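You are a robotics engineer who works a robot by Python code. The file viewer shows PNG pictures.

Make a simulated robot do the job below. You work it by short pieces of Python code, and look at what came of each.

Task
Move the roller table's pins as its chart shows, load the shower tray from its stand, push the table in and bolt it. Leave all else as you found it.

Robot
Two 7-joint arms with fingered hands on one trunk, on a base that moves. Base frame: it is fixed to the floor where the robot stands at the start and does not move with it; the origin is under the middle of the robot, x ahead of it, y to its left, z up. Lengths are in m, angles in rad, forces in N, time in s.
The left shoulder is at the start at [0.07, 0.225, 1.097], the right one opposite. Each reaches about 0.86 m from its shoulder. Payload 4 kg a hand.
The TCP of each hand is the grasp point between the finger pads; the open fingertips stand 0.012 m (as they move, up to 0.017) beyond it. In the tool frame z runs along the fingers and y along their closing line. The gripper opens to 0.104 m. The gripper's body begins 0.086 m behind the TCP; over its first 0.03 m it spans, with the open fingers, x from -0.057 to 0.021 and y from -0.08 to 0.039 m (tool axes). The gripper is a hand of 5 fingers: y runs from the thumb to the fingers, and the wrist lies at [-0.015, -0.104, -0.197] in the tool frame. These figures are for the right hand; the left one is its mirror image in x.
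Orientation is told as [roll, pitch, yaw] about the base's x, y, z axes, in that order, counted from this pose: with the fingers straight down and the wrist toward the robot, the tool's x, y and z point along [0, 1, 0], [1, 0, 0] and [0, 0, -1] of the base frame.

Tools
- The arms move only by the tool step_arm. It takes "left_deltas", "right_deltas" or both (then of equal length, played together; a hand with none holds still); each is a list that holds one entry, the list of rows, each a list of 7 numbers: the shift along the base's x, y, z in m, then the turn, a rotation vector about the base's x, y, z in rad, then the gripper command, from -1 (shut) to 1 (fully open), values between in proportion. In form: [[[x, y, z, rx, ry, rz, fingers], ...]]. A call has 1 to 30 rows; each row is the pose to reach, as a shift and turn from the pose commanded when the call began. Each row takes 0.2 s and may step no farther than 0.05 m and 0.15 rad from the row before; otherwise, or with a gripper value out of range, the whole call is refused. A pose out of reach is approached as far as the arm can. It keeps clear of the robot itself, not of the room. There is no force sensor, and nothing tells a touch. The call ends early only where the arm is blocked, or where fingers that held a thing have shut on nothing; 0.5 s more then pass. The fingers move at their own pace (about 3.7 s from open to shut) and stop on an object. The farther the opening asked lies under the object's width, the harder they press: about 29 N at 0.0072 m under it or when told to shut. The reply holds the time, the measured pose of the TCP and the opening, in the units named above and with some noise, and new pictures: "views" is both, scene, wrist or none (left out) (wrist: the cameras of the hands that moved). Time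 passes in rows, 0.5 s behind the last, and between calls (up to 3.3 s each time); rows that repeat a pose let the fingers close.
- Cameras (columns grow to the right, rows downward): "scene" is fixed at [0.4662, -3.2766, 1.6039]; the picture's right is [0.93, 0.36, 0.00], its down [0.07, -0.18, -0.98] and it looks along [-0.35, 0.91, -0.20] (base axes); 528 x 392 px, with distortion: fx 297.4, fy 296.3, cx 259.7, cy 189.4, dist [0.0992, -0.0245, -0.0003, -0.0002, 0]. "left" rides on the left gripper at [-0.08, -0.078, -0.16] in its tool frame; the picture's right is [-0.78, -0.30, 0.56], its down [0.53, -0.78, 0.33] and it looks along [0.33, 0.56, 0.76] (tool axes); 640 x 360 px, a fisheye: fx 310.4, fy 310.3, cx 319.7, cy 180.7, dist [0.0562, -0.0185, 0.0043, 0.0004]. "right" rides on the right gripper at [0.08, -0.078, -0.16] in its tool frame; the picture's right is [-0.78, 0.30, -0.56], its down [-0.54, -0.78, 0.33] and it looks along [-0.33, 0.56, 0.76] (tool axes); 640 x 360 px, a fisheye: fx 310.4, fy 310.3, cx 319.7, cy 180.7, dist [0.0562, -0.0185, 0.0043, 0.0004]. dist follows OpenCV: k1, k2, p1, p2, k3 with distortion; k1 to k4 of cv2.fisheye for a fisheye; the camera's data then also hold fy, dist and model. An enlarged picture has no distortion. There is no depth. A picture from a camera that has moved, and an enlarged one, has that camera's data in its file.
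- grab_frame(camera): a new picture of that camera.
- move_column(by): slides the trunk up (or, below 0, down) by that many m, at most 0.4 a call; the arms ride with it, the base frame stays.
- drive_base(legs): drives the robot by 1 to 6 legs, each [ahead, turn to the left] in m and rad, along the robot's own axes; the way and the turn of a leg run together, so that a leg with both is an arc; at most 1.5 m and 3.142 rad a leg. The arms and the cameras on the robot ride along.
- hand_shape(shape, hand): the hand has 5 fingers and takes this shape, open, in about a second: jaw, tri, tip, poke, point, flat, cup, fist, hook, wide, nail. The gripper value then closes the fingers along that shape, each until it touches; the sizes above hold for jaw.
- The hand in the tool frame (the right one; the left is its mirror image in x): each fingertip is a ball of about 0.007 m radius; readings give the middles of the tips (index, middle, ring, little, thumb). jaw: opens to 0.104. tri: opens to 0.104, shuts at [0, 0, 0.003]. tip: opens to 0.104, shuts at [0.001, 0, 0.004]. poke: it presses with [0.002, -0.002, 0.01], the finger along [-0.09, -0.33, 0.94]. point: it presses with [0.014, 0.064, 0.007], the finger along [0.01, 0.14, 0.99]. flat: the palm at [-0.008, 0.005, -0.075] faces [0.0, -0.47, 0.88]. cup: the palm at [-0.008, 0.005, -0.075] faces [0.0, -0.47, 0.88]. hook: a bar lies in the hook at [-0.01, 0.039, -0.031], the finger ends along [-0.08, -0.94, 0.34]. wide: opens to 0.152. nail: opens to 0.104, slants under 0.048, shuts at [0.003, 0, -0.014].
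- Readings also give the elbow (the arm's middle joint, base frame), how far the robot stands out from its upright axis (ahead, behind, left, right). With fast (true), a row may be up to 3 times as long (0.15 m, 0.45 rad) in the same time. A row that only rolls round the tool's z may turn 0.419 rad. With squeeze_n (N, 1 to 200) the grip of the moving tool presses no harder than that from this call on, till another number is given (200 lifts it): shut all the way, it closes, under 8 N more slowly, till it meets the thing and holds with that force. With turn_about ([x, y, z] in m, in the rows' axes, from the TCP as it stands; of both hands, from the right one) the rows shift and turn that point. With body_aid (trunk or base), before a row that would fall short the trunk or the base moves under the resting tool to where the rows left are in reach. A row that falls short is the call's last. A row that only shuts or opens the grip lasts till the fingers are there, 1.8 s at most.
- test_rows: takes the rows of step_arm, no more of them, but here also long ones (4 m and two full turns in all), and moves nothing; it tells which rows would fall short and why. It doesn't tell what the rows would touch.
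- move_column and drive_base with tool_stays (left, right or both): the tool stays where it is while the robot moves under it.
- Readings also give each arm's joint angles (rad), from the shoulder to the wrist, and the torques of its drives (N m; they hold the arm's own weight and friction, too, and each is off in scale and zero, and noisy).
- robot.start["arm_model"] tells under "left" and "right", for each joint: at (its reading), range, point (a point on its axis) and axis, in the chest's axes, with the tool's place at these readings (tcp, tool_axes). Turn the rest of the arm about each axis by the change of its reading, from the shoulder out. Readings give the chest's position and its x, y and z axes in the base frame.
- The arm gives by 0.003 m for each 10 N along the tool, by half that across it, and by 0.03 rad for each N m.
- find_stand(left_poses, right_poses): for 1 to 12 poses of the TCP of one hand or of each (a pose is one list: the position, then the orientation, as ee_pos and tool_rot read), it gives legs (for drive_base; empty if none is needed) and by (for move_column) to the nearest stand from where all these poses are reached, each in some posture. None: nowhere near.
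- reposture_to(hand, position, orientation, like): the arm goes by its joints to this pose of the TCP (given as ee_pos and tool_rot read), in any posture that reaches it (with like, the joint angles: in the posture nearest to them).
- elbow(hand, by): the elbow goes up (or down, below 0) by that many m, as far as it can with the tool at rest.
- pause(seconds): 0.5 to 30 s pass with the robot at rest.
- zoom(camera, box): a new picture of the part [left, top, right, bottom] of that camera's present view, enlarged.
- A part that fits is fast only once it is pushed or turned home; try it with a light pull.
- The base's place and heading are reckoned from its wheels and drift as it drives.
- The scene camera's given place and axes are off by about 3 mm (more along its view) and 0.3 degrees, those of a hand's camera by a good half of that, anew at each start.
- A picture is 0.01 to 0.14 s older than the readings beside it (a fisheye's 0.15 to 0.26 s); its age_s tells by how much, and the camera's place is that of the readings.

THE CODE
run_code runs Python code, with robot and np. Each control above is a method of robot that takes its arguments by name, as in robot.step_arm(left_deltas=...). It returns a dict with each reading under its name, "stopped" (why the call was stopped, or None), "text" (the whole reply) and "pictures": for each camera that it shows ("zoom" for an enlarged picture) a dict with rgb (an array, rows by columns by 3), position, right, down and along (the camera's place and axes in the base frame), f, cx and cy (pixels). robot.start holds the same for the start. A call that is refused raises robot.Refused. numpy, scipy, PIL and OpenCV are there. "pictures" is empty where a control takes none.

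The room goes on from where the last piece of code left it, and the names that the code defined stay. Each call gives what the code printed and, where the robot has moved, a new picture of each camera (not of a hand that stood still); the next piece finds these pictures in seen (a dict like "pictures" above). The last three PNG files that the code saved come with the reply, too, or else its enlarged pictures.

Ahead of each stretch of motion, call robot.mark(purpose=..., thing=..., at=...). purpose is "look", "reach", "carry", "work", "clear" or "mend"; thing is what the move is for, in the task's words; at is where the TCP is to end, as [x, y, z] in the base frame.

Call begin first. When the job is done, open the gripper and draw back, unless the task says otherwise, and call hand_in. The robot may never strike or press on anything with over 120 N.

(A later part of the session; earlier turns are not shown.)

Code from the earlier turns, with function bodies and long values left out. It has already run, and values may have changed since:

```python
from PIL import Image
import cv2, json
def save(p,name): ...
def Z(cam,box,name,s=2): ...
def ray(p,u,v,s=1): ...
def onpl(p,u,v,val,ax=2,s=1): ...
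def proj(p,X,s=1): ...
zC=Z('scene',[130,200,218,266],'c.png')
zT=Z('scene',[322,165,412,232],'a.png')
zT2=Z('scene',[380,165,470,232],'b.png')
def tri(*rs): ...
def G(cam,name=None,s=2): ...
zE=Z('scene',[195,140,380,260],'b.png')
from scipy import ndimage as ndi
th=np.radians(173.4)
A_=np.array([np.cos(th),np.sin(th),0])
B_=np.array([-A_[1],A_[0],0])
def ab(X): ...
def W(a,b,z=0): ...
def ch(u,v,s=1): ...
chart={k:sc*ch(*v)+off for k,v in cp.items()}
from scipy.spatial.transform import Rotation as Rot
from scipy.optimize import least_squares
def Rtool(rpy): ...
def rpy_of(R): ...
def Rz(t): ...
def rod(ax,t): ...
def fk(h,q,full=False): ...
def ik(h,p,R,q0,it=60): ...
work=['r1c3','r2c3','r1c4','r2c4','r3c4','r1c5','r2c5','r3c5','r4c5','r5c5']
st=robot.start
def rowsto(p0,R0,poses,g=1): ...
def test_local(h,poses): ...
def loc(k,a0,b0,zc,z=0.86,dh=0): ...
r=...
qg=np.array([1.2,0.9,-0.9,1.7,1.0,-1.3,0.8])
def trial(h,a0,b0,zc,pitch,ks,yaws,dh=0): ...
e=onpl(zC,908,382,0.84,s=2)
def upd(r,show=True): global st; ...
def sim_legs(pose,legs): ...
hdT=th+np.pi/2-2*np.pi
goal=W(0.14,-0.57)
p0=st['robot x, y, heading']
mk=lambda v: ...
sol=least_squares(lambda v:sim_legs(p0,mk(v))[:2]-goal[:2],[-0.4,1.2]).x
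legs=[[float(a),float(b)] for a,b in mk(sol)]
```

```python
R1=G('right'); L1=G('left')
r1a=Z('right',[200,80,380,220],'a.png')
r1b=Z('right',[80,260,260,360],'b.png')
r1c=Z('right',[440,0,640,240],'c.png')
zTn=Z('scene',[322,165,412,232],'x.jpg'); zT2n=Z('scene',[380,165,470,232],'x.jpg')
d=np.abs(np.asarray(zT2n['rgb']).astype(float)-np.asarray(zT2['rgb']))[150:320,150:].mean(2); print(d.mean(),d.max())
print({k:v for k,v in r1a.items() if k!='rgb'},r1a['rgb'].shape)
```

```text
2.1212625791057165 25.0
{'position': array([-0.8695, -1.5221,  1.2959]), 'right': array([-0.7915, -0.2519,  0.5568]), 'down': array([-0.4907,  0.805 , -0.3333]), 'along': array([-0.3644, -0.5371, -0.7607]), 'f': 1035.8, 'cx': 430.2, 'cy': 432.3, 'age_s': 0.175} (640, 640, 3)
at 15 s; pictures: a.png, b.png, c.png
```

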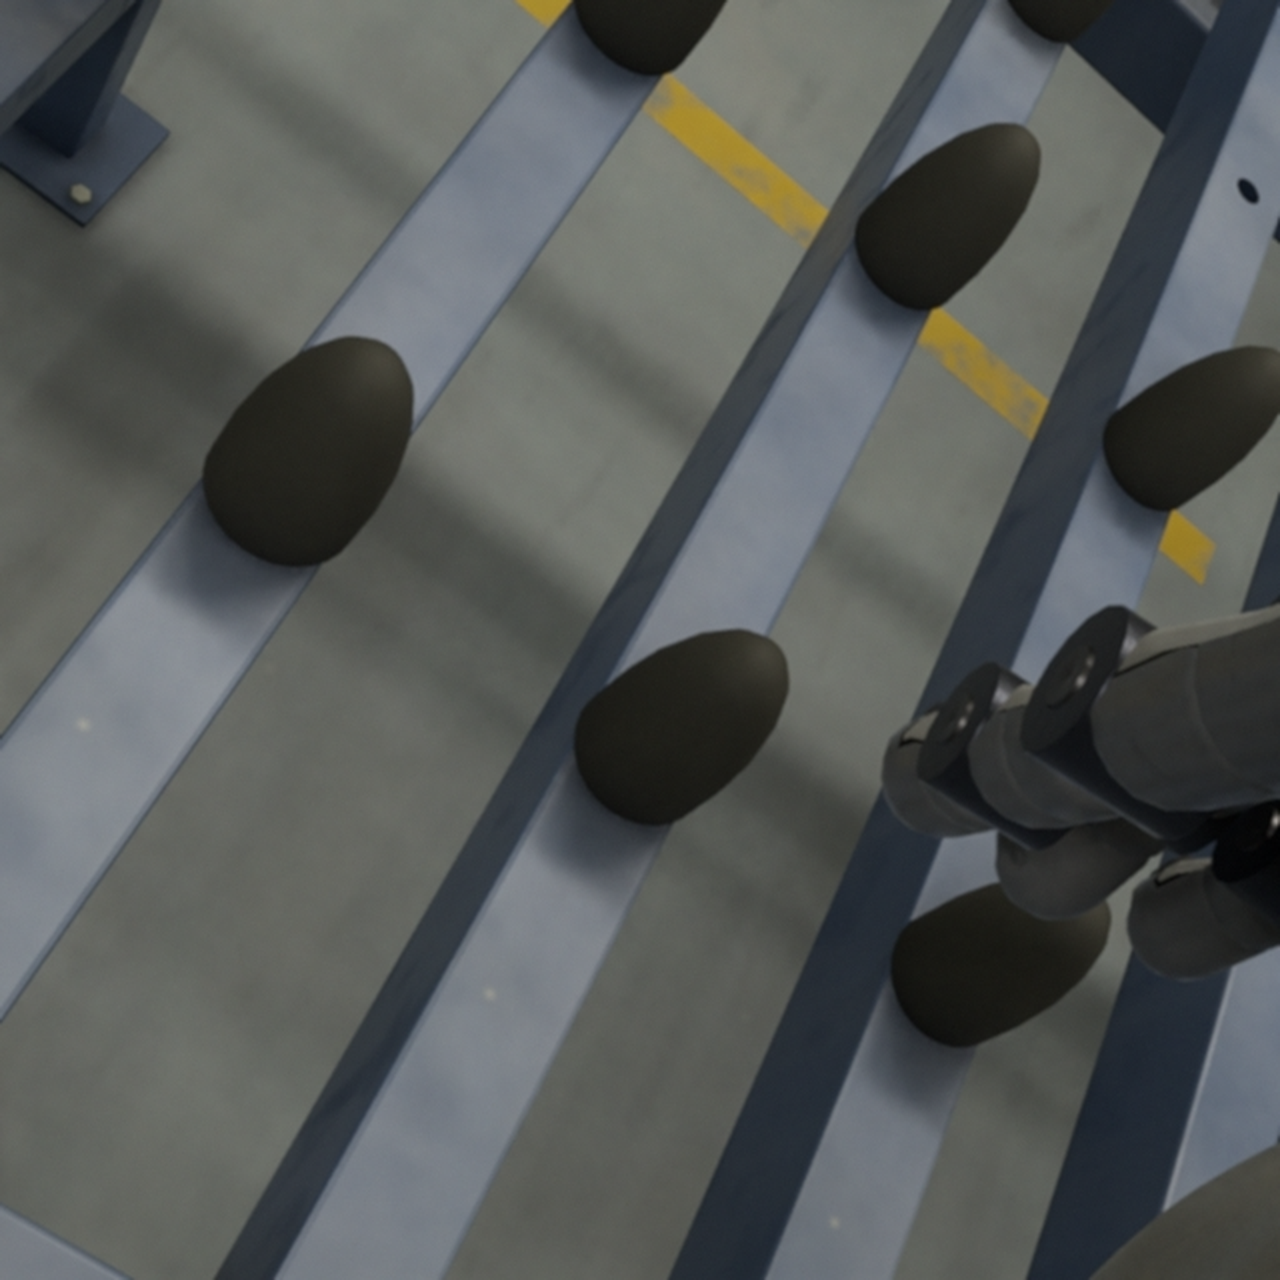

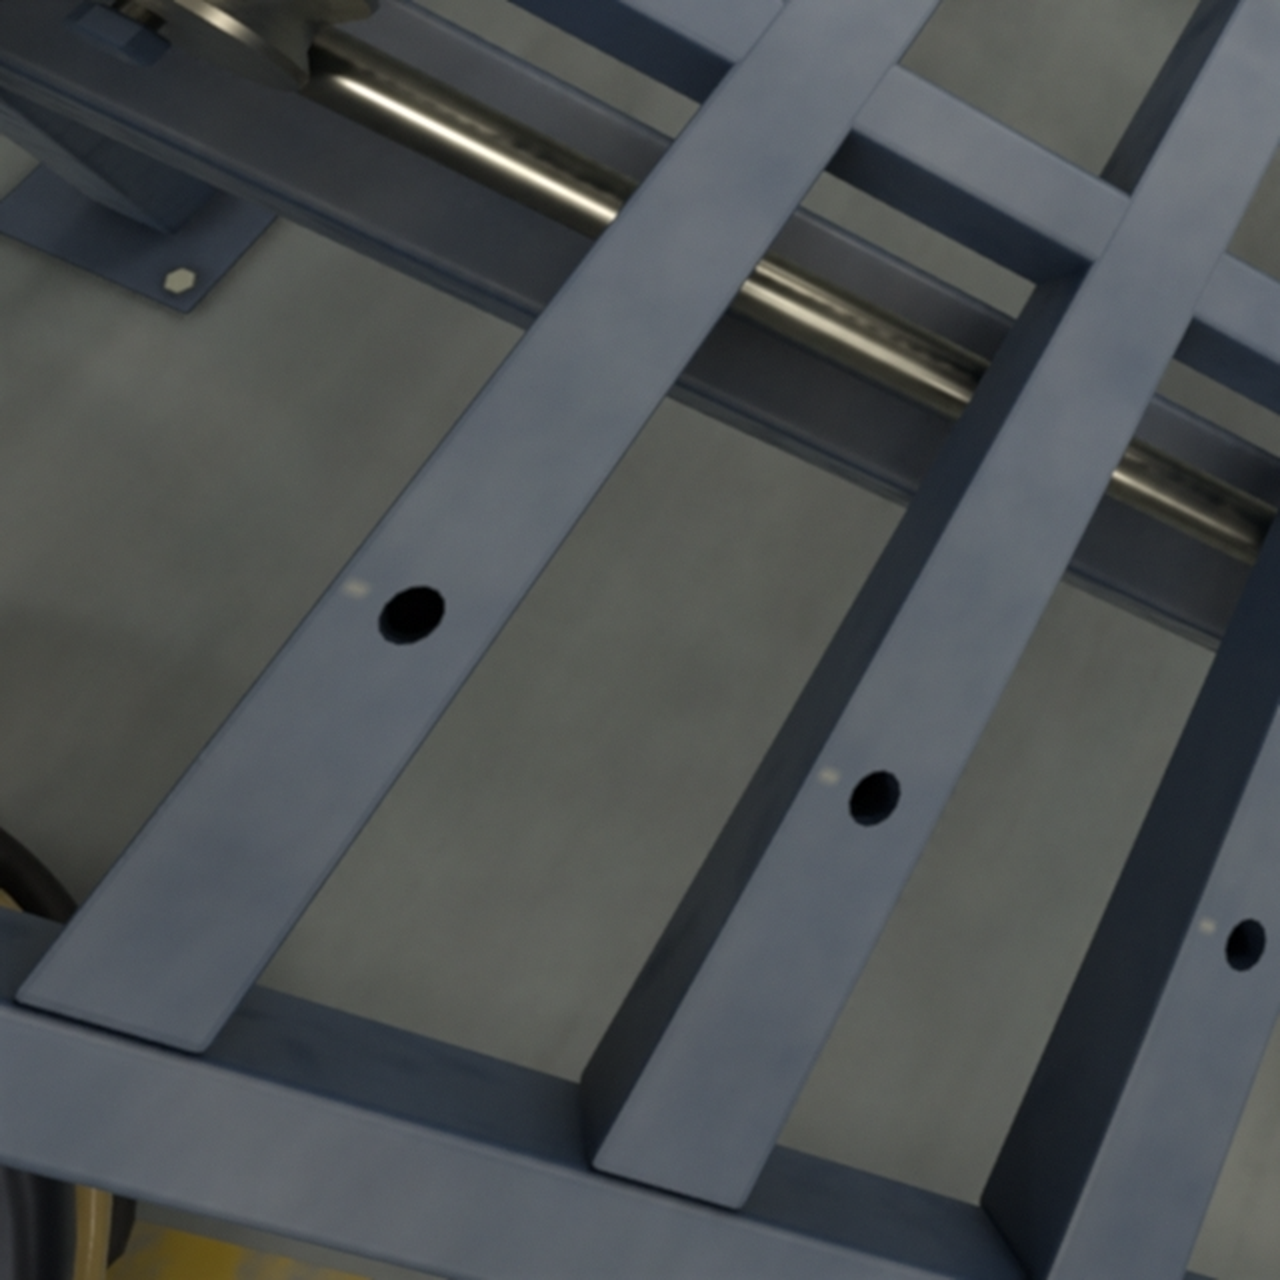

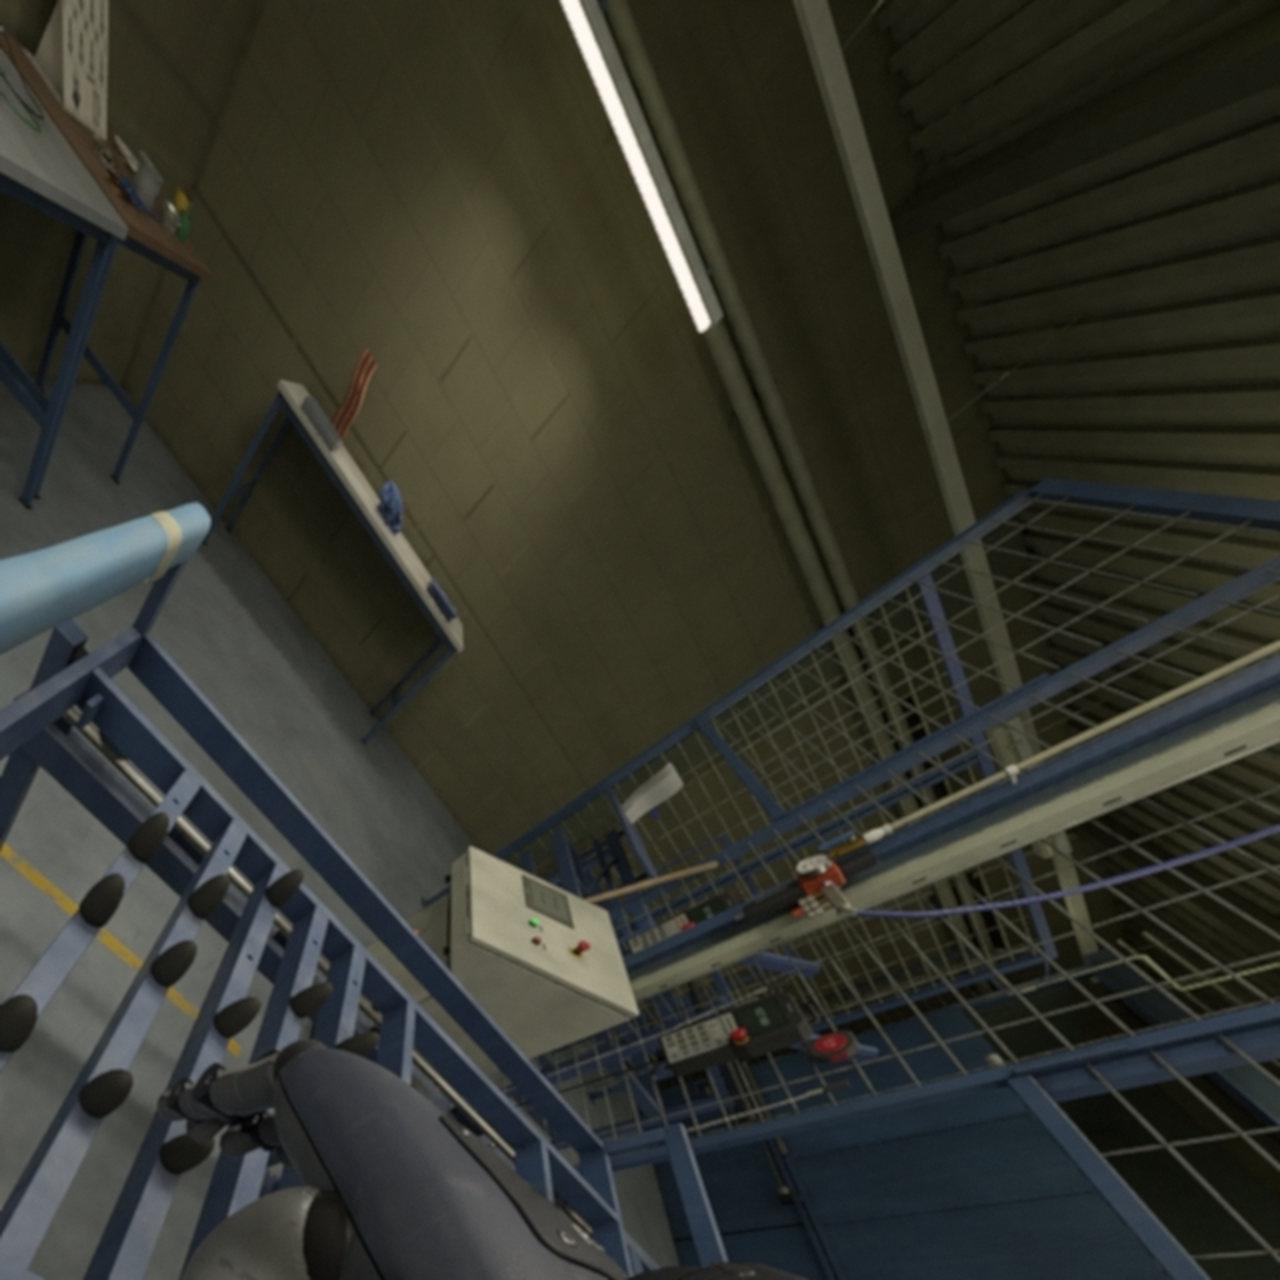

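```python
def Zp(cam,X,half=25,name=None,s=1,P=None):
    P=P or G(cam); u,v=proj(P,X)[0]
    H,Wd=P['rgb'].shape[:2]
    box=[max(0,u-half),max(0,v-half),min(Wd,u+half),min(H,v+half)]
    return Z(cam,[int(round(b)) for b in box],name or 'x.jpg',s)
def pinpts(X,R=0.02,H=0.07,z1=0.008,ax=(0,0)):
    t=np.linspace(0,np.pi/2,16); z=np.r_[0.001,z1+(H-z1)*np.sin(t)]; r=np.r_[R,R*np.cos(t)]
    a=np.linspace(0,2*np.pi,72,endpoint=False)
    P=np.stack([np.outer(r,np.cos(a)).ravel(),np.outer(r,np.sin(a)).ravel(),np.repeat(z,72)],1)
    return Rot.from_rotvec([ax[0],ax[1],0]).apply(P)+X
def pin_contour(P,X):
    im=cv2.GaussianBlur(np.asarray(P['rgb']).astype(np.float32),(0,0),1.0)
    m=((im[...,0]-im[...,2])>-3)&(im[...,2]<62)
    m=ndi.binary_opening(m,np.ones((5,5)))
    uv=proj(P,pinpts(X)); c=uv.mean(0)
    lab,n=ndi.label(m); hull=np.zeros(m.shape,np.uint8); cv2.fillConvexPoly(hull,cv2.convexHull(uv.astype(np.int32)),1)
    cnt=np.bincount(lab[hull>0],minlength=n+1); cnt[0]=0
    mm=(lab==cnt.argmax()).astype(np.uint8)
    cs,_=cv2.findContours(mm,cv2.RETR_EXTERNAL,cv2.CHAIN_APPROX_NONE)
    return max(cs,key=len)[:,0].astype(float)
DIRS=np.stack([np.cos(np.arange(48)*np.pi/24),np.sin(np.arange(48)*np.pi/24)],0)
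def pin_res(views,X,**kw):
    return np.concatenate([((proj(P,pinpts(X,**kw))@DIRS).max(0)-(c@DIRS).max(0)-0.5)/P['f']*np.linalg.norm(X-P['position'])*1000 for P,c in views])
def show_fit(views,X,name,**kw):
    ims=[]
    for P,c in views:
        im=np.clip(np.asarray(P['rgb']).astype(float)*1.5,0,255).astype(np.uint8).copy()
        cv2.polylines(im,[c.astype(np.int32)],True,(0,255,0),1)
        cv2.polylines(im,[cv2.convexHull(np.round(proj(P,pinpts(X,**kw))).astype(np.int32))],True,(255,0,0),1); ims.append(im)
    Image.fromarray(np.hstack(ims)).save(name)
PIN={}
for k,nm in (('r1c4','a.png'),('r2c4','b.png')):
    X=W(*chart[k],0.84)
    views=[]
    for cam in ('right','left'):
        P=Zp(cam,X+[0,0,0.03],32); views.append((P,pin_contour(P,X)))
    s=least_squares(lambda v:pin_res(views,v[:3],R=v[3],H=v[4],z1=v[5]),np.r_[X,0.02,0.07,0.008],loss='soft_l1',f_scale=0.3,x_scale=0.001)
    print(k,s.x,ab(s.x[:3]),np.abs(s.fun).mean()); PIN[k]=s.x[:3]
    show_fit(views,s.x[:3],nm,R=s.x[3],H=s.x[4],z1=s.x[5])
for uv in ((411.5,615),(875,798),(1245,944)): print(ab(onpl(r1b,*uv,0.84,s=2)))
```

```text
r1c4 [-1.016  -1.8359  0.8359  0.0203  0.0692  0.0172] [0.3314 0.2307 0.8359] 4.96739604014817
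r2c4 [-1.1256 -1.8239  0.8389  0.0196  0.0685  0.0193] [0.4416 0.2314 0.8389] 5.88242252023592
[ 0.2219 -0.1237  0.84  ]
[ 0.3369 -0.1209  0.84  ]
[ 0.4483 -0.1182  0.84  ]
at 15 s; pictures: a.png, b.png
```

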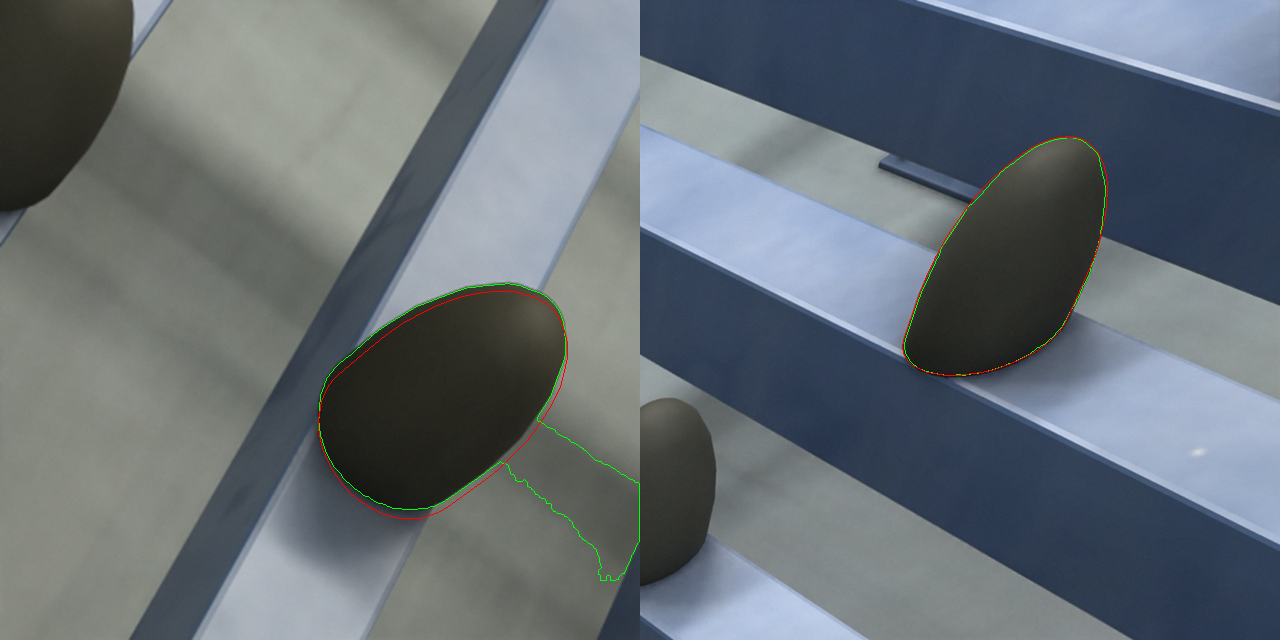

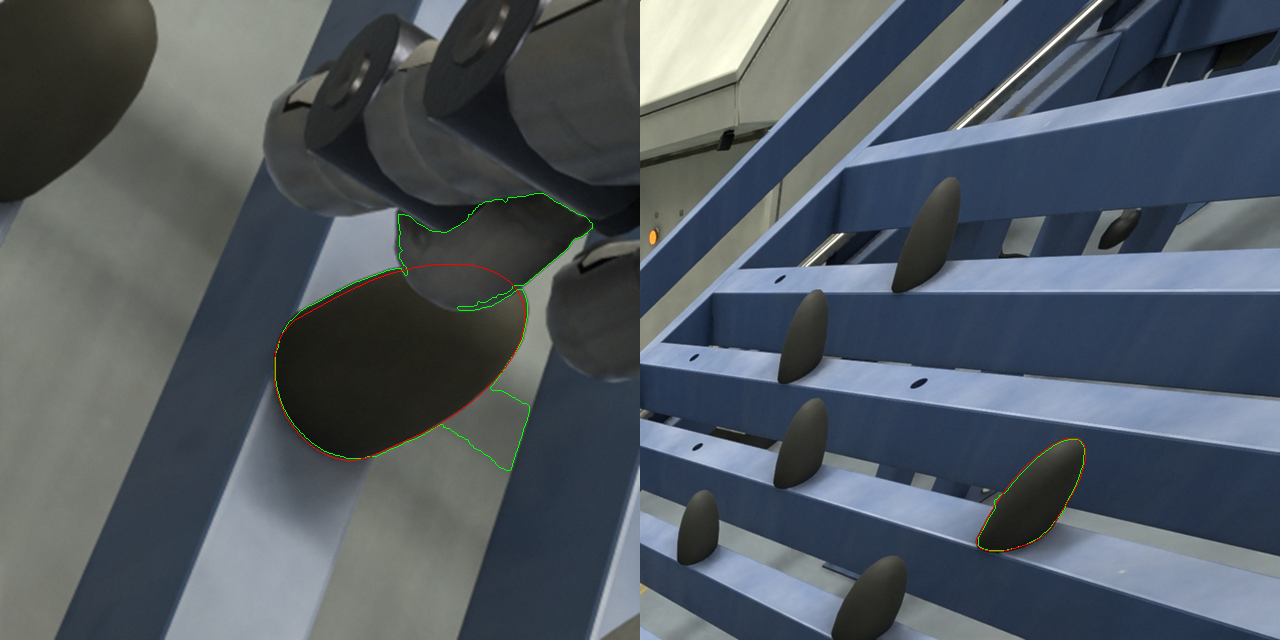

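```python
def pin_contour(P,X):
    im=cv2.GaussianBlur(np.asarray(P['rgb']).astype(np.float32),(0,0),1.0)
    m=((im[...,0]-im[...,2])>-3)&(im[...,2]<52)
    m=ndi.binary_opening(m,np.ones((5,5)))
    uv=proj(P,pinpts(X,z1=0.015))
    lab,n=ndi.label(m); hull=np.zeros(m.shape,np.uint8); cv2.fillConvexPoly(hull,cv2.convexHull(uv.astype(np.int32)),1)
    cnt=np.bincount(lab[hull>0],minlength=n+1); cnt[0]=0
    mm=(lab==cnt.argmax()).astype(np.uint8)
    cs,_=cv2.findContours(mm,cv2.RETR_EXTERNAL,cv2.CHAIN_APPROX_NONE)
    return max(cs,key=len)[:,0].astype(float)
PIN={}
for k,nm in (('r1c4','a.png'),('r2c4','x.jpg'),('r1c3','b.png'),('r2c3','x.jpg'),('r3c4','x.jpg')):
    X=W(*(chart[k]+[-0.085,0.01]),0.838)
    views=[]
    for cam in ('right','left'):
        P=Zp(cam,X+[0,0,0.03],32) if k=='r1c4' or k=='r2c4' or cam=='right' else Z('left',[500,0,640,40],'x.jpg'); views.append((P,pin_contour(P,X)))
    s=least_squares(lambda v:pin_res(views,v[:3],R=v[3],H=v[4],z1=v[5]),np.r_[X,0.02,0.07,0.015],loss='cauchy',f_scale=1,x_scale=0.001)
    print(k,s.x,ab(s.x[:3]),np.abs(s.fun).mean()); PIN[k]=s.x[:3]
    show_fit(views,s.x[:3],nm,R=s.x[3],H=s.x[4],z1=s.x[5])
lk=Z('left',[600,0,640,20],'c.png')
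```

```text
r1c4 [-0.8988 -1.8452  0.8387  0.0202  0.0678  0.0205] [0.2138 0.2265 0.8387] 0.63295525179992
r2c4 [-1.0138 -1.8345  0.8382  0.0198  0.069   0.0205] [0.3293 0.2291 0.8382] 0.637393532639395
r1c3 [-0.9194 -2.0716  0.8436  0.0204  0.0679  0.0138] [0.2083 0.4538 0.8436] 11.42383672499021
r2c3 [-1.0326 -2.0616  0.8415  0.0182  0.0671  0.0256] [0.3219 0.4569 0.8415] 3.3149087124330308
r3c4 [-1.1263 -1.8241  0.8376  0.0193  0.0687  0.0204] [0.4423 0.2317 0.8376] 11.138236187922717
at 15 s; pictures: a.png, b.png, c.png
```

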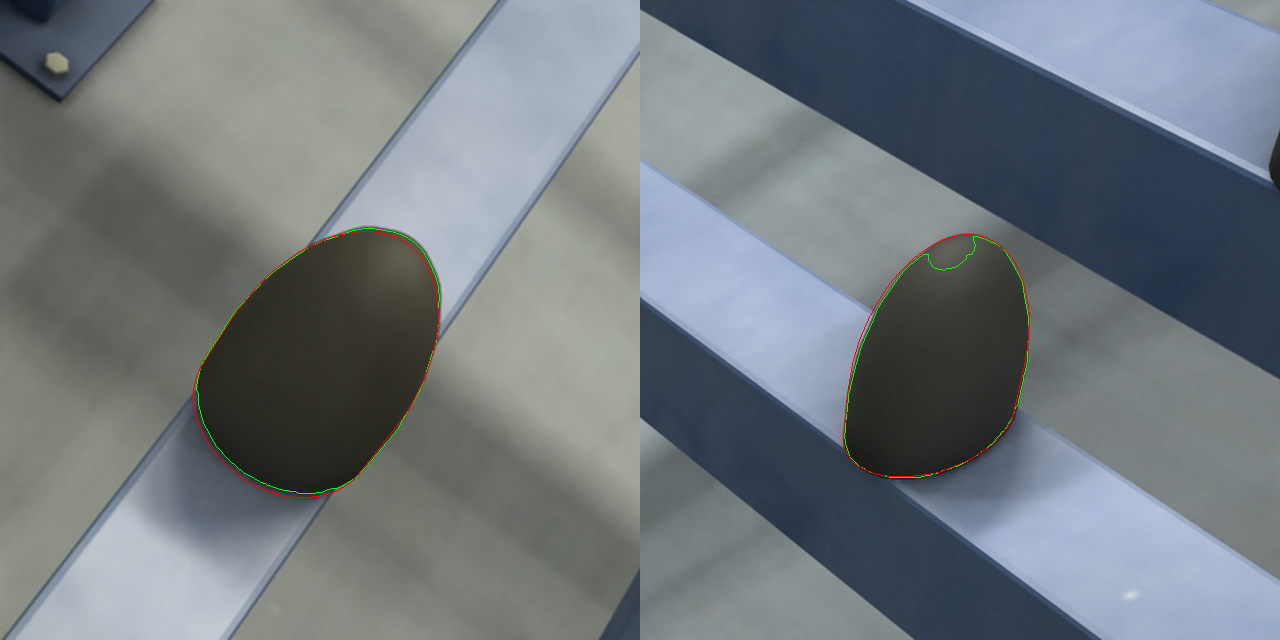

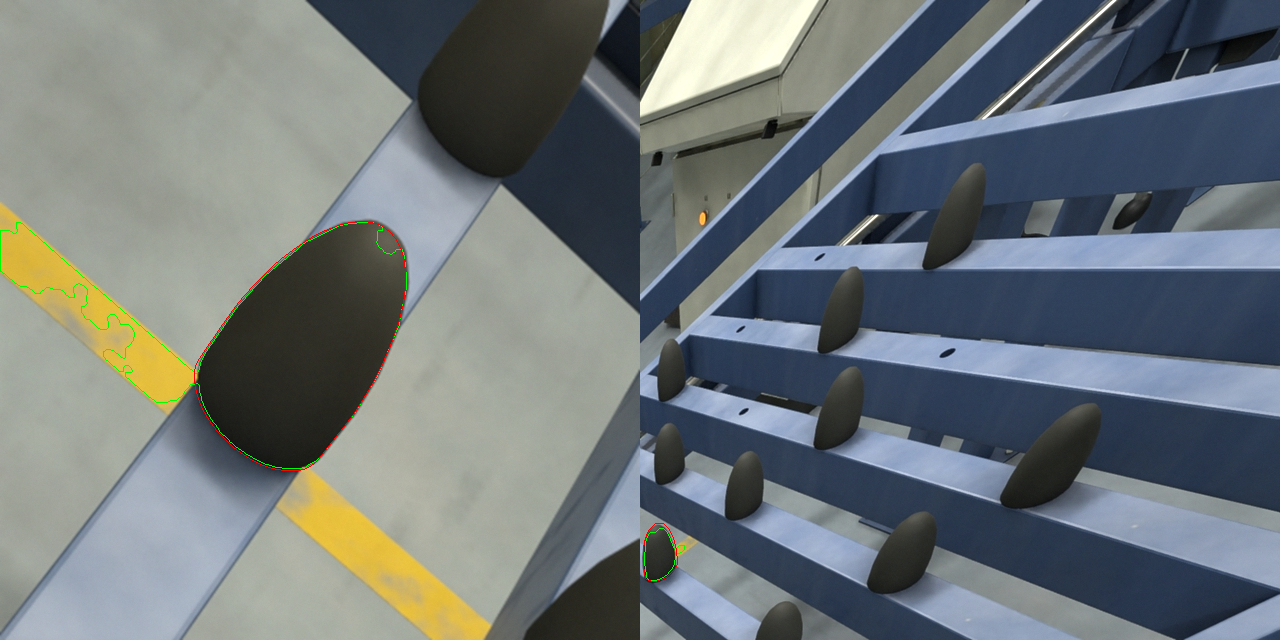

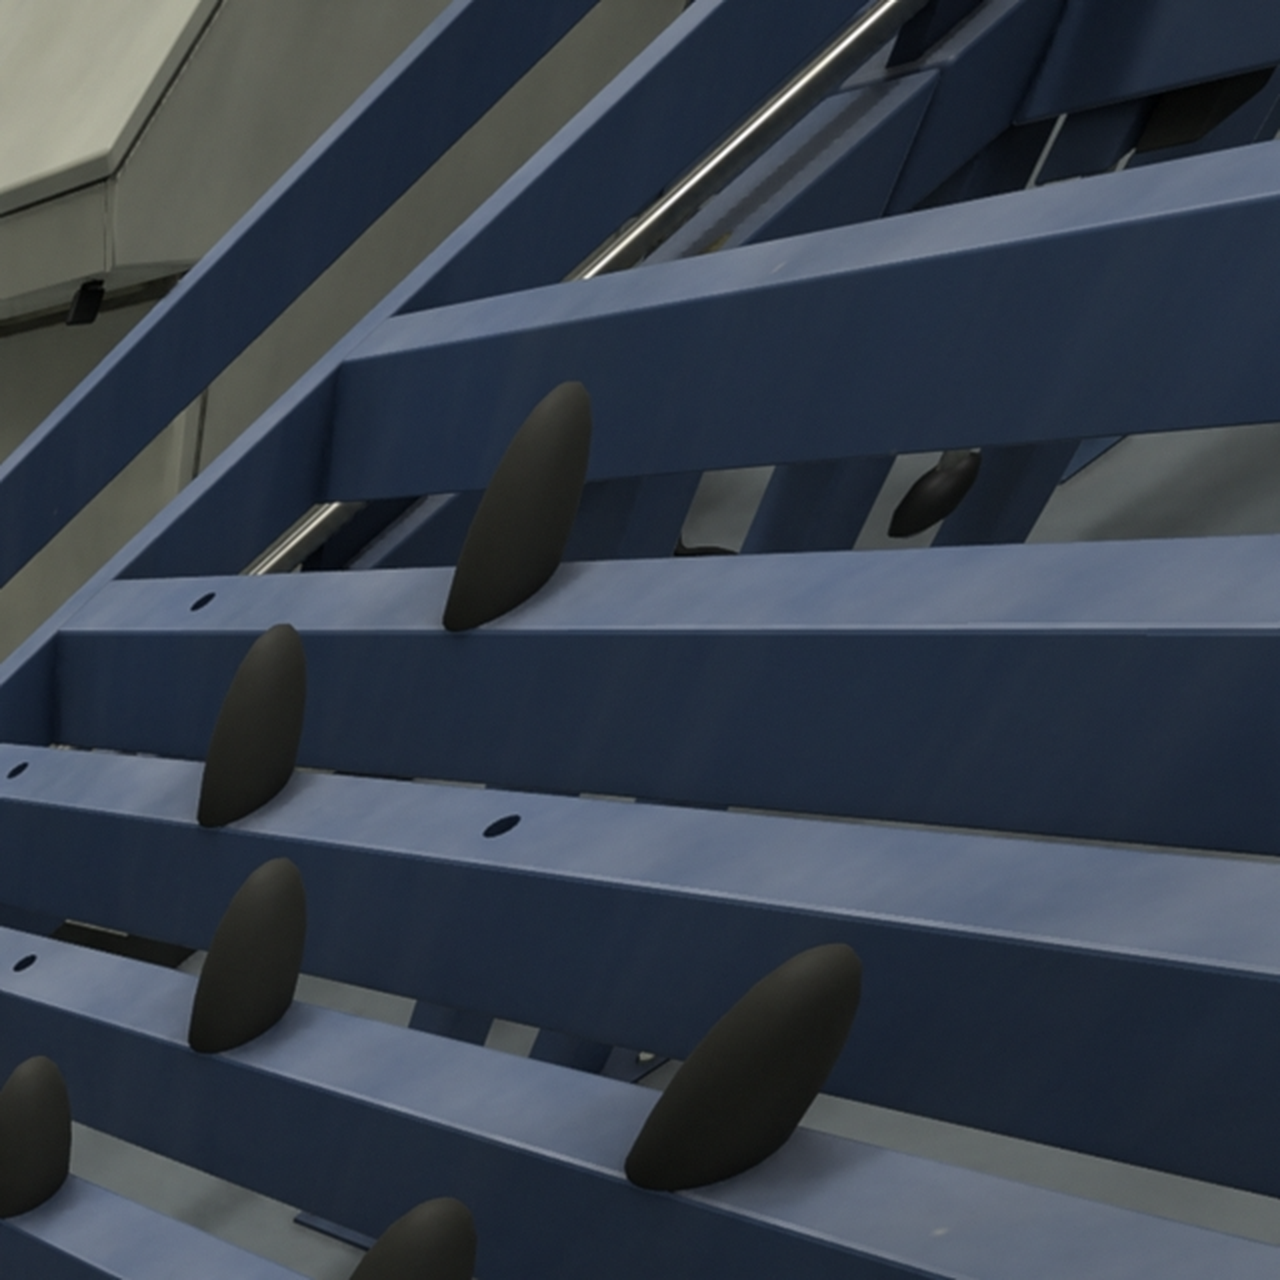

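```python
yawT=-1.662
Rg=Rtool([0,-0.35,yawT])
def chestT():
    return np.array(st['chest position']),np.array(st['chest axes']).T
def ikw(h,p,R,q0=None):
    c,Rc=chestT(); return ik(h,Rc.T@(np.array(p)-c),Rc.T@R,st[h+'_joint angles'] if q0 is None else q0)
pre=PIN['r1c4']+np.array([0,0,0.25])-0.04*B_+0.02*A_
q,e,P=ikw('right',pre,Rg,qg); print(q,e,P[3])
robot.mark(purpose='reach',thing="roller table's pin",at=list(map(float,PIN['r1c4']+[0,0,0.022])))
upd(robot.reposture_to(hand='right',position=list(map(float,pre)),orientation=[0,-0.35,yawT],like=list(map(float,q))))
```

```text
[ 1.2726  0.5958 -1.0354  1.3878  0.5909 -1.1086  0.7704] 2.1683266896695878e-05 [ 0.3431 -0.3959 -0.0732]
stopped None t 19.9 base [-0.6603, -1.0622, -1.629] chest [-0.6561, -1.0614, 1.2278]
left [-0.5173, -1.6219, 1.1822] [0.001, -0.001, -1.628] w 0.1039 q [1.318, 0.576, -0.712, 1.89, 0.915, -1.97, 0.848] el [-0.2828, -1.4336, 1.1697] tau [16.23, 1.68, 4.48, 1.87, -0.65, 0.4, -0.05]
right [-0.915, -1.8036, 1.089] [-0.001, -0.352, -1.66] w 0.1036 q [1.243, 0.583, -0.984, 1.388, 0.569, -1.117, 0.74] el [-1.0702, -1.3826, 1.1443] tau [17.28, 2.05, 5.67, 2.04, -0.37, 0.94, 0.14]
at 20 s; pictures: scene, right
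```

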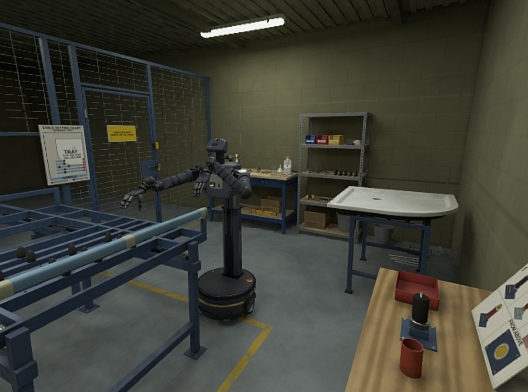

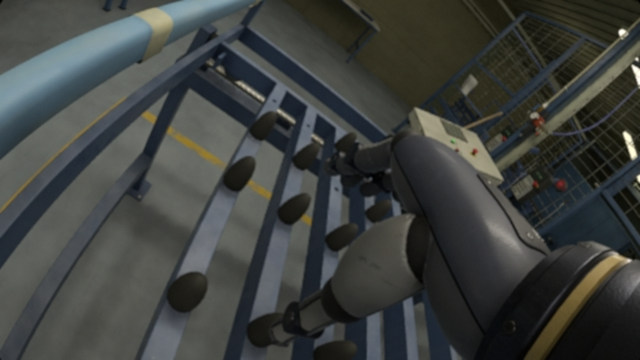

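```python
from scipy.spatial.transform import Slerp
CMD={}
def sync(hs=('left','right')):
    for h in hs:
        g=CMD[h][2] if h in CMD else 1.0
        CMD[h]=(np.array(st[h+'_ee_pos'],float),Rtool(st[h+'_tool_rot']),g)
sync(); CMD['right']=(pre.copy(),Rg.copy(),1.0)
def gw(w): return float(np.clip(2*w/0.104-1,-1,1))
def expand(h,wps,start=None):
    p,R,g=start or CMD[h]; out=[]
    for (p2,R2,g2,n) in wps:
        p2=p if p2 is None else np.array(p2,float); R2=R if R2 is None else R2; g2=g if g2 is None else g2
        rv=Rot.from_matrix(R2@R.T).as_rotvec()
        n=int(max(n or 1,np.ceil(np.linalg.norm(p2-p)/0.045),np.ceil(np.linalg.norm(rv)/0.135)))
        for i in range(1,n+1):
            t=i/n; out.append((p+(p2-p)*t,Rot.from_rotvec(rv*t).as_matrix()@R,g2))
        p,R,g=p2,R2,g2
    return out
def torows(h,seq):
    p0,R0,_=CMD[h]
    return [[float(x) for x in np.r_[p-p0,Rot.from_matrix(R@R0.T).as_rotvec(),g]] for p,R,g in seq]
def mv(left=None,right=None,test=False,show=True,**kw):
    seqs={h:expand(h,w) for h,w in (('left',left),('right',right)) if w}
    n=max(len(s) for s in seqs.values())
    for h in seqs: seqs[h]+= [seqs[h][-1]]*(n-len(seqs[h]))
    if test:
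        idx=sorted(set(np.linspace(0,n-1,min(n,30)).round().astype(int)))
        r=robot.test_rows(**{h+'_deltas':[torows(h,[s[i] for i in idx])] for h,s in seqs.items()})
        print(n,'rows:',' / '.join(l for l in r['text'].split('\n') if 'fingertips' not in l)); return r
    for i in range(0,n,30):
        r=robot.step_arm(**{h+'_deltas':[torows(h,s[i:i+30])] for h,s in seqs.items()},**kw)
        for h,s in seqs.items(): CMD[h]=s[i:i+30][-1]
        extra={k:v for k,v in r.items() if k not in robot.start}
        if extra: print('EXTRA',extra)
        if r['stopped'] or any('short' in k for k in extra):
            upd(r,True); sync(list(seqs)); return r
    upd(r,show); return r
def tst(h,poses):
    r=robot.test_rows(**{h+'_deltas':[torows(h,[(np.array(p),R,CMD[h][2]) for p,R in poses])]})
    return ' / '.join(l for l in r['text'].split('\n') if 'fingertips' not in l)
def fitpin(X,cam='right',name='x.jpg',z=None,half=45):
    P=Zp(cam,X+[0,0,0.03],half); views=[(P,pin_contour(P,X))]; z=z or X[2]
    s=least_squares(lambda v:pin_res(views,np.r_[v,z],R=0.02,H=0.0695,z1=0.018),X[:2],loss='cauchy',f_scale=0.5,x_scale=0.001)
    show_fit(views,np.r_[s.x,z],name,R=0.02,H=0.0695,z1=0.018)
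    return np.r_[s.x,z],np.median(np.abs(s.fun))
print(fitpin(PIN['r1c4'],name='a.png'),PIN['r1c4'])
ZT=0.8385
HOLE={k:onpl(r1b,*uv,ZT,s=2) for k,uv in (('r1c5',(411.5,615)),('r2c5',(875,798)),('r3c5',(1245,944)))}
Bo=np.array([np.cos(yawT),np.sin(yawT),0]); Ao=np.array([Bo[1],-Bo[0],0]); UP=np.array([0,0,1.])
OFF=0.025*UP-0.001*Bo-0.002*Ao
for a,b in (('r1c4','r1c5'),('r2c4','r2c5'),('r3c4','r3c5')):
    print(a,tst('right',[(PIN[a]+OFF+0.09*UP,Rg),(PIN[a]+OFF,Rg),(PIN[a]+OFF+0.06*UP,Rg),(HOLE[b]+OFF+0.06*UP,Rg),(HOLE[b]+OFF,Rg)]))
def camat(h,p,R):
    sx=1 if h=='right' else -1
    P=dict(R1); P.pop('rgb')
    P['position']=p+R@np.array([0.08*sx,-0.078,-0.16])
    ax={'right':([-0.78,0.30,-0.56],[-0.54,-0.78,0.33],[-0.33,0.56,0.76]),'left':([-0.78,-0.30,0.56],[0.53,-0.78,0.33],[0.33,0.56,0.76])}[h]
    for k,v in zip(('right','down','along'),ax): P[k]=R@np.array(v)
    return P
for roll,pit,yw in ((0,-0.5,-1.2),(0,-0.7,-1.2),(-0.3,-0.6,-1.0),(0.3,-0.6,-1.0),(0,-0.8,-1.1)):
    RL=Rtool([roll,pit,yawT+yw]); pL=W(-0.2,-0.06,0.93)
    C=camat('left',pL,RL); print(roll,pit,yw,ab(C['position']),proj(C,[HOLE['r1c5'],HOLE['r3c5'],PIN['r1c4']]).round(0).tolist(),tst('left',[(pL,RL)]))
zb=Z('right',[190,20,250,80],'b.png',1)
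```

```text
(array([-0.8991, -1.847 ,  0.8387]), np.float64(0.131395138682026)) [-0.8988 -1.8452  0.8387]
r1c4 every row is in reach
r2c4 every row is in reach
r3c4 every row is in reach
0 -0.5 -1.2 [-0.3032 -0.1897  1.033 ] [[460.0, 54.0], [451.0, 20.0], [312.0, 132.0]] every row is in reach
0 -0.7 -1.2 [-0.3194 -0.1964  1.0021] [[484.0, 91.0], [479.0, 62.0], [339.0, 167.0]] every row is in reach
-0.3 -0.6 -1.0 [-0.3195 -0.1761  1.0316] [[482.0, 108.0], [480.0, 76.0], [319.0, 146.0]] every row is in reach
0.3 -0.6 -1.0 [-0.2444 -0.2394  0.9926] [[541.0, -11.0], [536.0, -53.0], [399.0, 91.0]] every row is in reach
0 -0.8 -1.1 [-0.3109 -0.2107  0.9855] [[518.0, 99.0], [516.0, 70.0], [370.0, 173.0]] every row is in reach
at 20 s; pictures: scene, a.png, b.png
```

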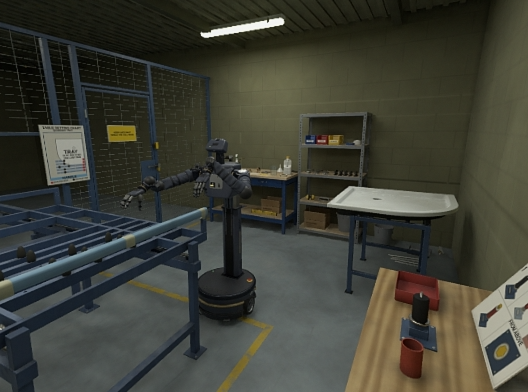

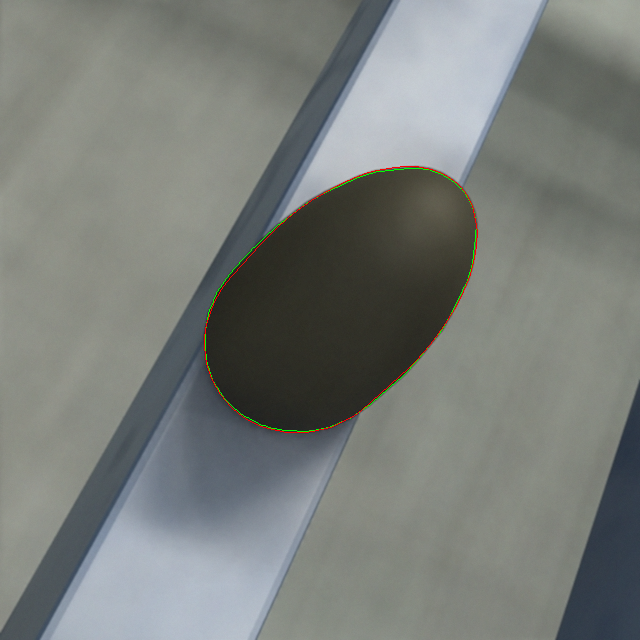

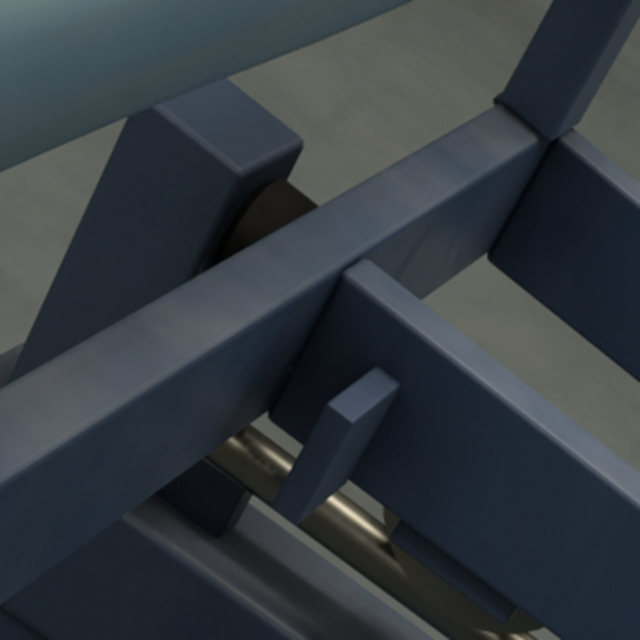

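```python
PIN['r1c4']=np.array([-0.899,-1.8465,ZT])
RL=Rtool([0,-0.8,yawT-1.1]); pL=W(-0.2,-0.04,0.92)
gp=PIN['r1c4']+OFF
mv(left=[(pL,RL,1.0,11)],right=[(gp+0.08*UP,Rg,gw(0.066),5),(gp+0.015*UP,None,None,4),(gp,None,None,2)])
X,e=fitpin(PIN['r1c4'],name='a.png',half=80); print(X,e,X-np.array(st['right_ee_pos']))
Zp('left',PIN['r1c4']+0.04*UP,40,'b.png')
Zp('scene',W(*chart['r1c4'],0.88),25,'c.png')
```

```text
EXTRA {"left joints allow a turn about the tool's z of": [1.92, -0.873], "right joints allow a turn about the tool's z of": [0.873, -0.349]}
stopped None t 22.6 base [-0.6603, -1.0622, -1.629] chest [-0.6561, -1.0611, 1.2261]
left [-0.4575, -1.6262, 0.9214] [0.005, -0.805, -2.768] w 0.1039 q [0.304, 0.705, -0.229, 1.395, 2.157, -1.089, -1.484] el [-0.2331, -1.2517, 0.9922] tau [11.93, 12.38, 3.86, 5.14, 1.17, 0.11, 0.02]
right [-0.8958, -1.8447, 0.8661] [0.001, -0.352, -1.658] w 0.0662 q [1.007, 0.335, -1.056, 0.862, 0.281, -0.613, 0.862] el [-0.9933, -1.3868, 1.0646] tau [15.78, 1.93, 2.75, 2.37, -0.11, 0.68, 0.06]
[-0.9029 -1.8224  0.8385] 20.4760299520729 [-0.0071  0.0223 -0.0276]
at 23 s; pictures: scene, right, left, a.png, b.png, c.png
```

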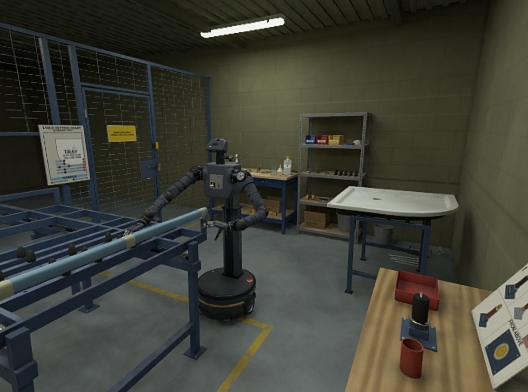

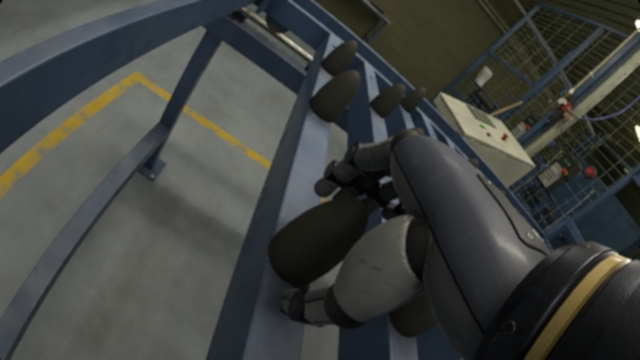

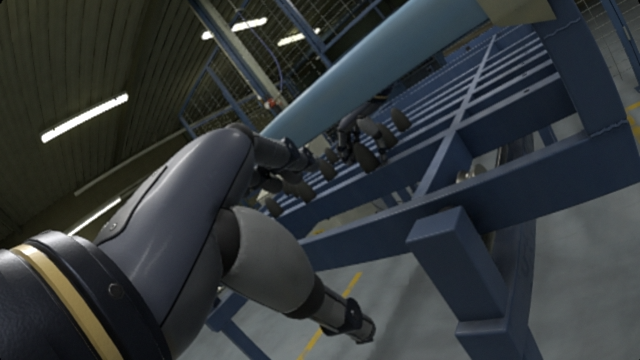

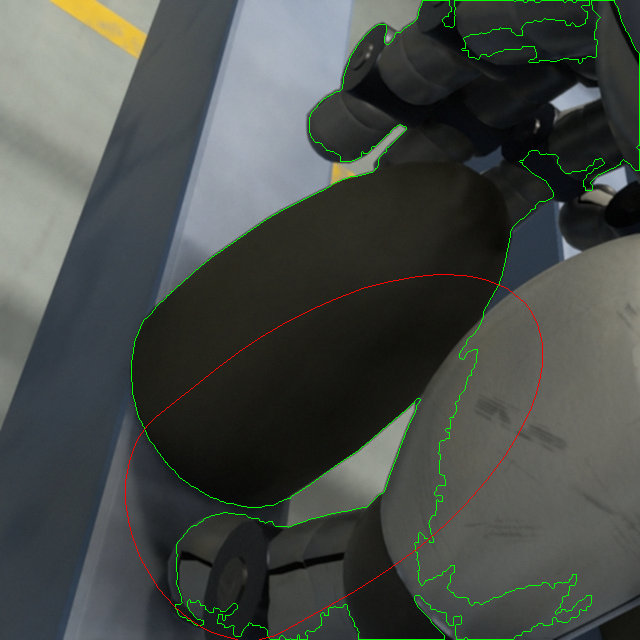

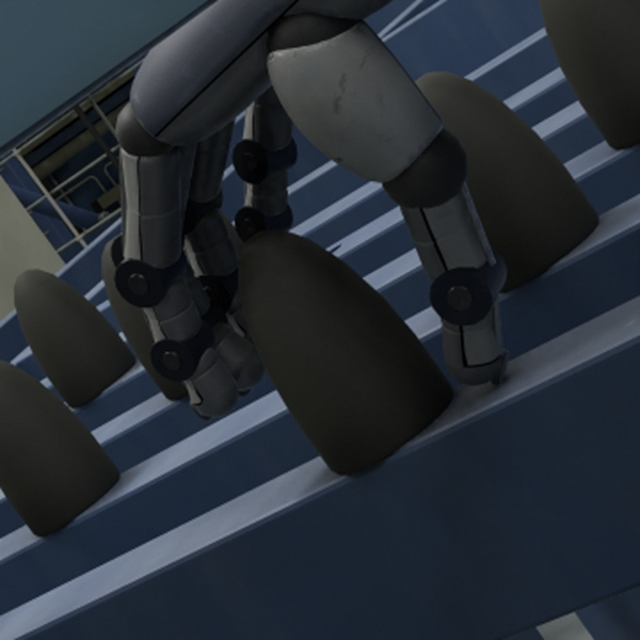

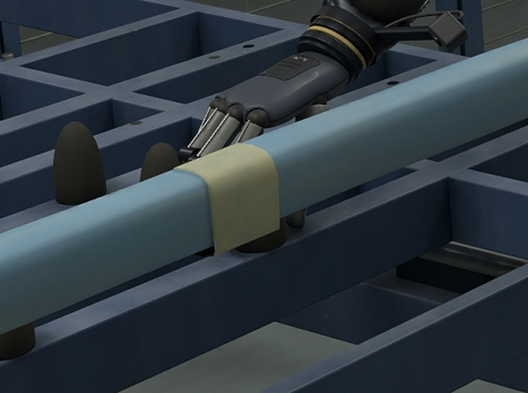

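```python
KW=dict(R=0.02,H=0.0695,z1=0.018)
def edges_for(P,uv,rng=12,minc=8):
    im=cv2.GaussianBlur(np.asarray(P['rgb']).astype(np.float32),(0,0),1.2)[...,2]
    hull=cv2.convexHull(uv.astype(np.float32))[:,0]; c=hull.mean(0)
    hull=np.vstack([hull,hull[:1]]); L=np.r_[0,np.cumsum(np.linalg.norm(np.diff(hull,axis=0),axis=1))]
    s=np.linspace(0,L[-1],90,endpoint=False); at=lambda s:np.stack([np.interp(s%L[-1],L,hull[:,0]),np.interp(s%L[-1],L,hull[:,1])],1)
    pts=at(s); tg=at(s+3)-at(s-3); n=np.stack([tg[:,1],-tg[:,0]],1); n/=np.linalg.norm(n,axis=1)[:,None]; n*=np.sign(((pts-c)*n).sum(1))[:,None]
    t=np.arange(-rng,rng+0.01,0.25); E=[];N=[]
    for p,nn in zip(pts,n):
        q=p+t[:,None]*nn; v=ndi.map_coordinates(im,[q[:,1],q[:,0]],order=1,mode='nearest')
        g=v[12:]-v[:-12]; g=g*(v[:-12]<70); i=g.argmax()
        if g[i]>minc and 0<i<len(g)-1: E.append(q[i+6]); N.append(nn)
    return np.array(E),np.array(N)
def fitpin2(Ps,X,free='xy',name='x.jpg',ax=(0,0),rngs=(25,12,6)):
    v=np.r_[X,ax]; idx=['xyzab'.index(c) for c in free]
    for rng in rngs:
        EN=[edges_for(P,proj(P,pinpts(v[:3],ax=v[3:],**KW)),rng) for P in Ps]
        def res(w):
            u=v.copy(); u[idx]=w; pts=pinpts(u[:3],ax=u[3:],**KW)
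            return np.concatenate([((proj(P,pts)@N.T).max(0)-(E*N).sum(1))/P['f']*np.linalg.norm(u[:3]-P['position'])*1000 for P,(E,N) in zip(Ps,EN)])
        s=least_squares(res,v[idx],loss='cauchy',f_scale=0.3,x_scale=0.001); v[idx]=s.x
    ims=[]
    for P,(E,N) in zip(Ps,EN):
        im=np.clip(np.asarray(P['rgb']).astype(float)*1.6,0,255).astype(np.uint8).copy()
        cv2.polylines(im,[cv2.convexHull(np.round(proj(P,pinpts(v[:3],ax=v[3:],**KW))).astype(np.int32))],True,(255,0,0),1)
        for e in E: cv2.circle(im,tuple(int(x) for x in e.round()),1,(0,255,0),-1)
        ims.append(np.pad(im,((0,640-im.shape[0]),(0,0),(0,0))))
    Image.fromarray(np.hstack(ims)).save(name)
    return v,round(float(np.median(np.abs(s.fun))),3)
r=robot.grab_frame(camera='right'); print(r['text'])
Pr=Zp('right',PIN['r1c4']+0.03*UP,80); Pl=Zp('left',PIN['r1c4']+0.03*UP,40)
print(fitpin2([Pr],PIN['r1c4'],name='a.png'),fitpin2([Pr],PIN['r1c4'],'xyz'),fitpin2([Pr,Pl],PIN['r1c4'],'xyz',name='b.png'),PIN['r1c4'])
print(st['right_fingertips'],gp, Pr['position']-Rg@np.array([0.08,-0.078,-0.16]))
```

```text
taken
(array([-0.8999, -1.8438,  0.8385,  0.    ,  0.    ]), 0.156) (array([-0.8999, -1.8438,  0.8385,  0.    ,  0.    ]), 0.149) (array([-0.9002, -1.8446,  0.8377,  0.    ,  0.    ]), 0.199) [-0.899  -1.8465  0.8385]
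[[0.0055, 0.0393, 0.0044], [-0.0116, 0.0403, 0.0039], [-0.027, 0.0402, 0.0002], [-0.0429, 0.0424, -0.0124], [-0.0005, -0.0397, 0.0037]] [-0.8969 -1.8457  0.8635] [-0.8976 -1.8441  0.8664]
at 23 s; pictures: a.png, b.png
```

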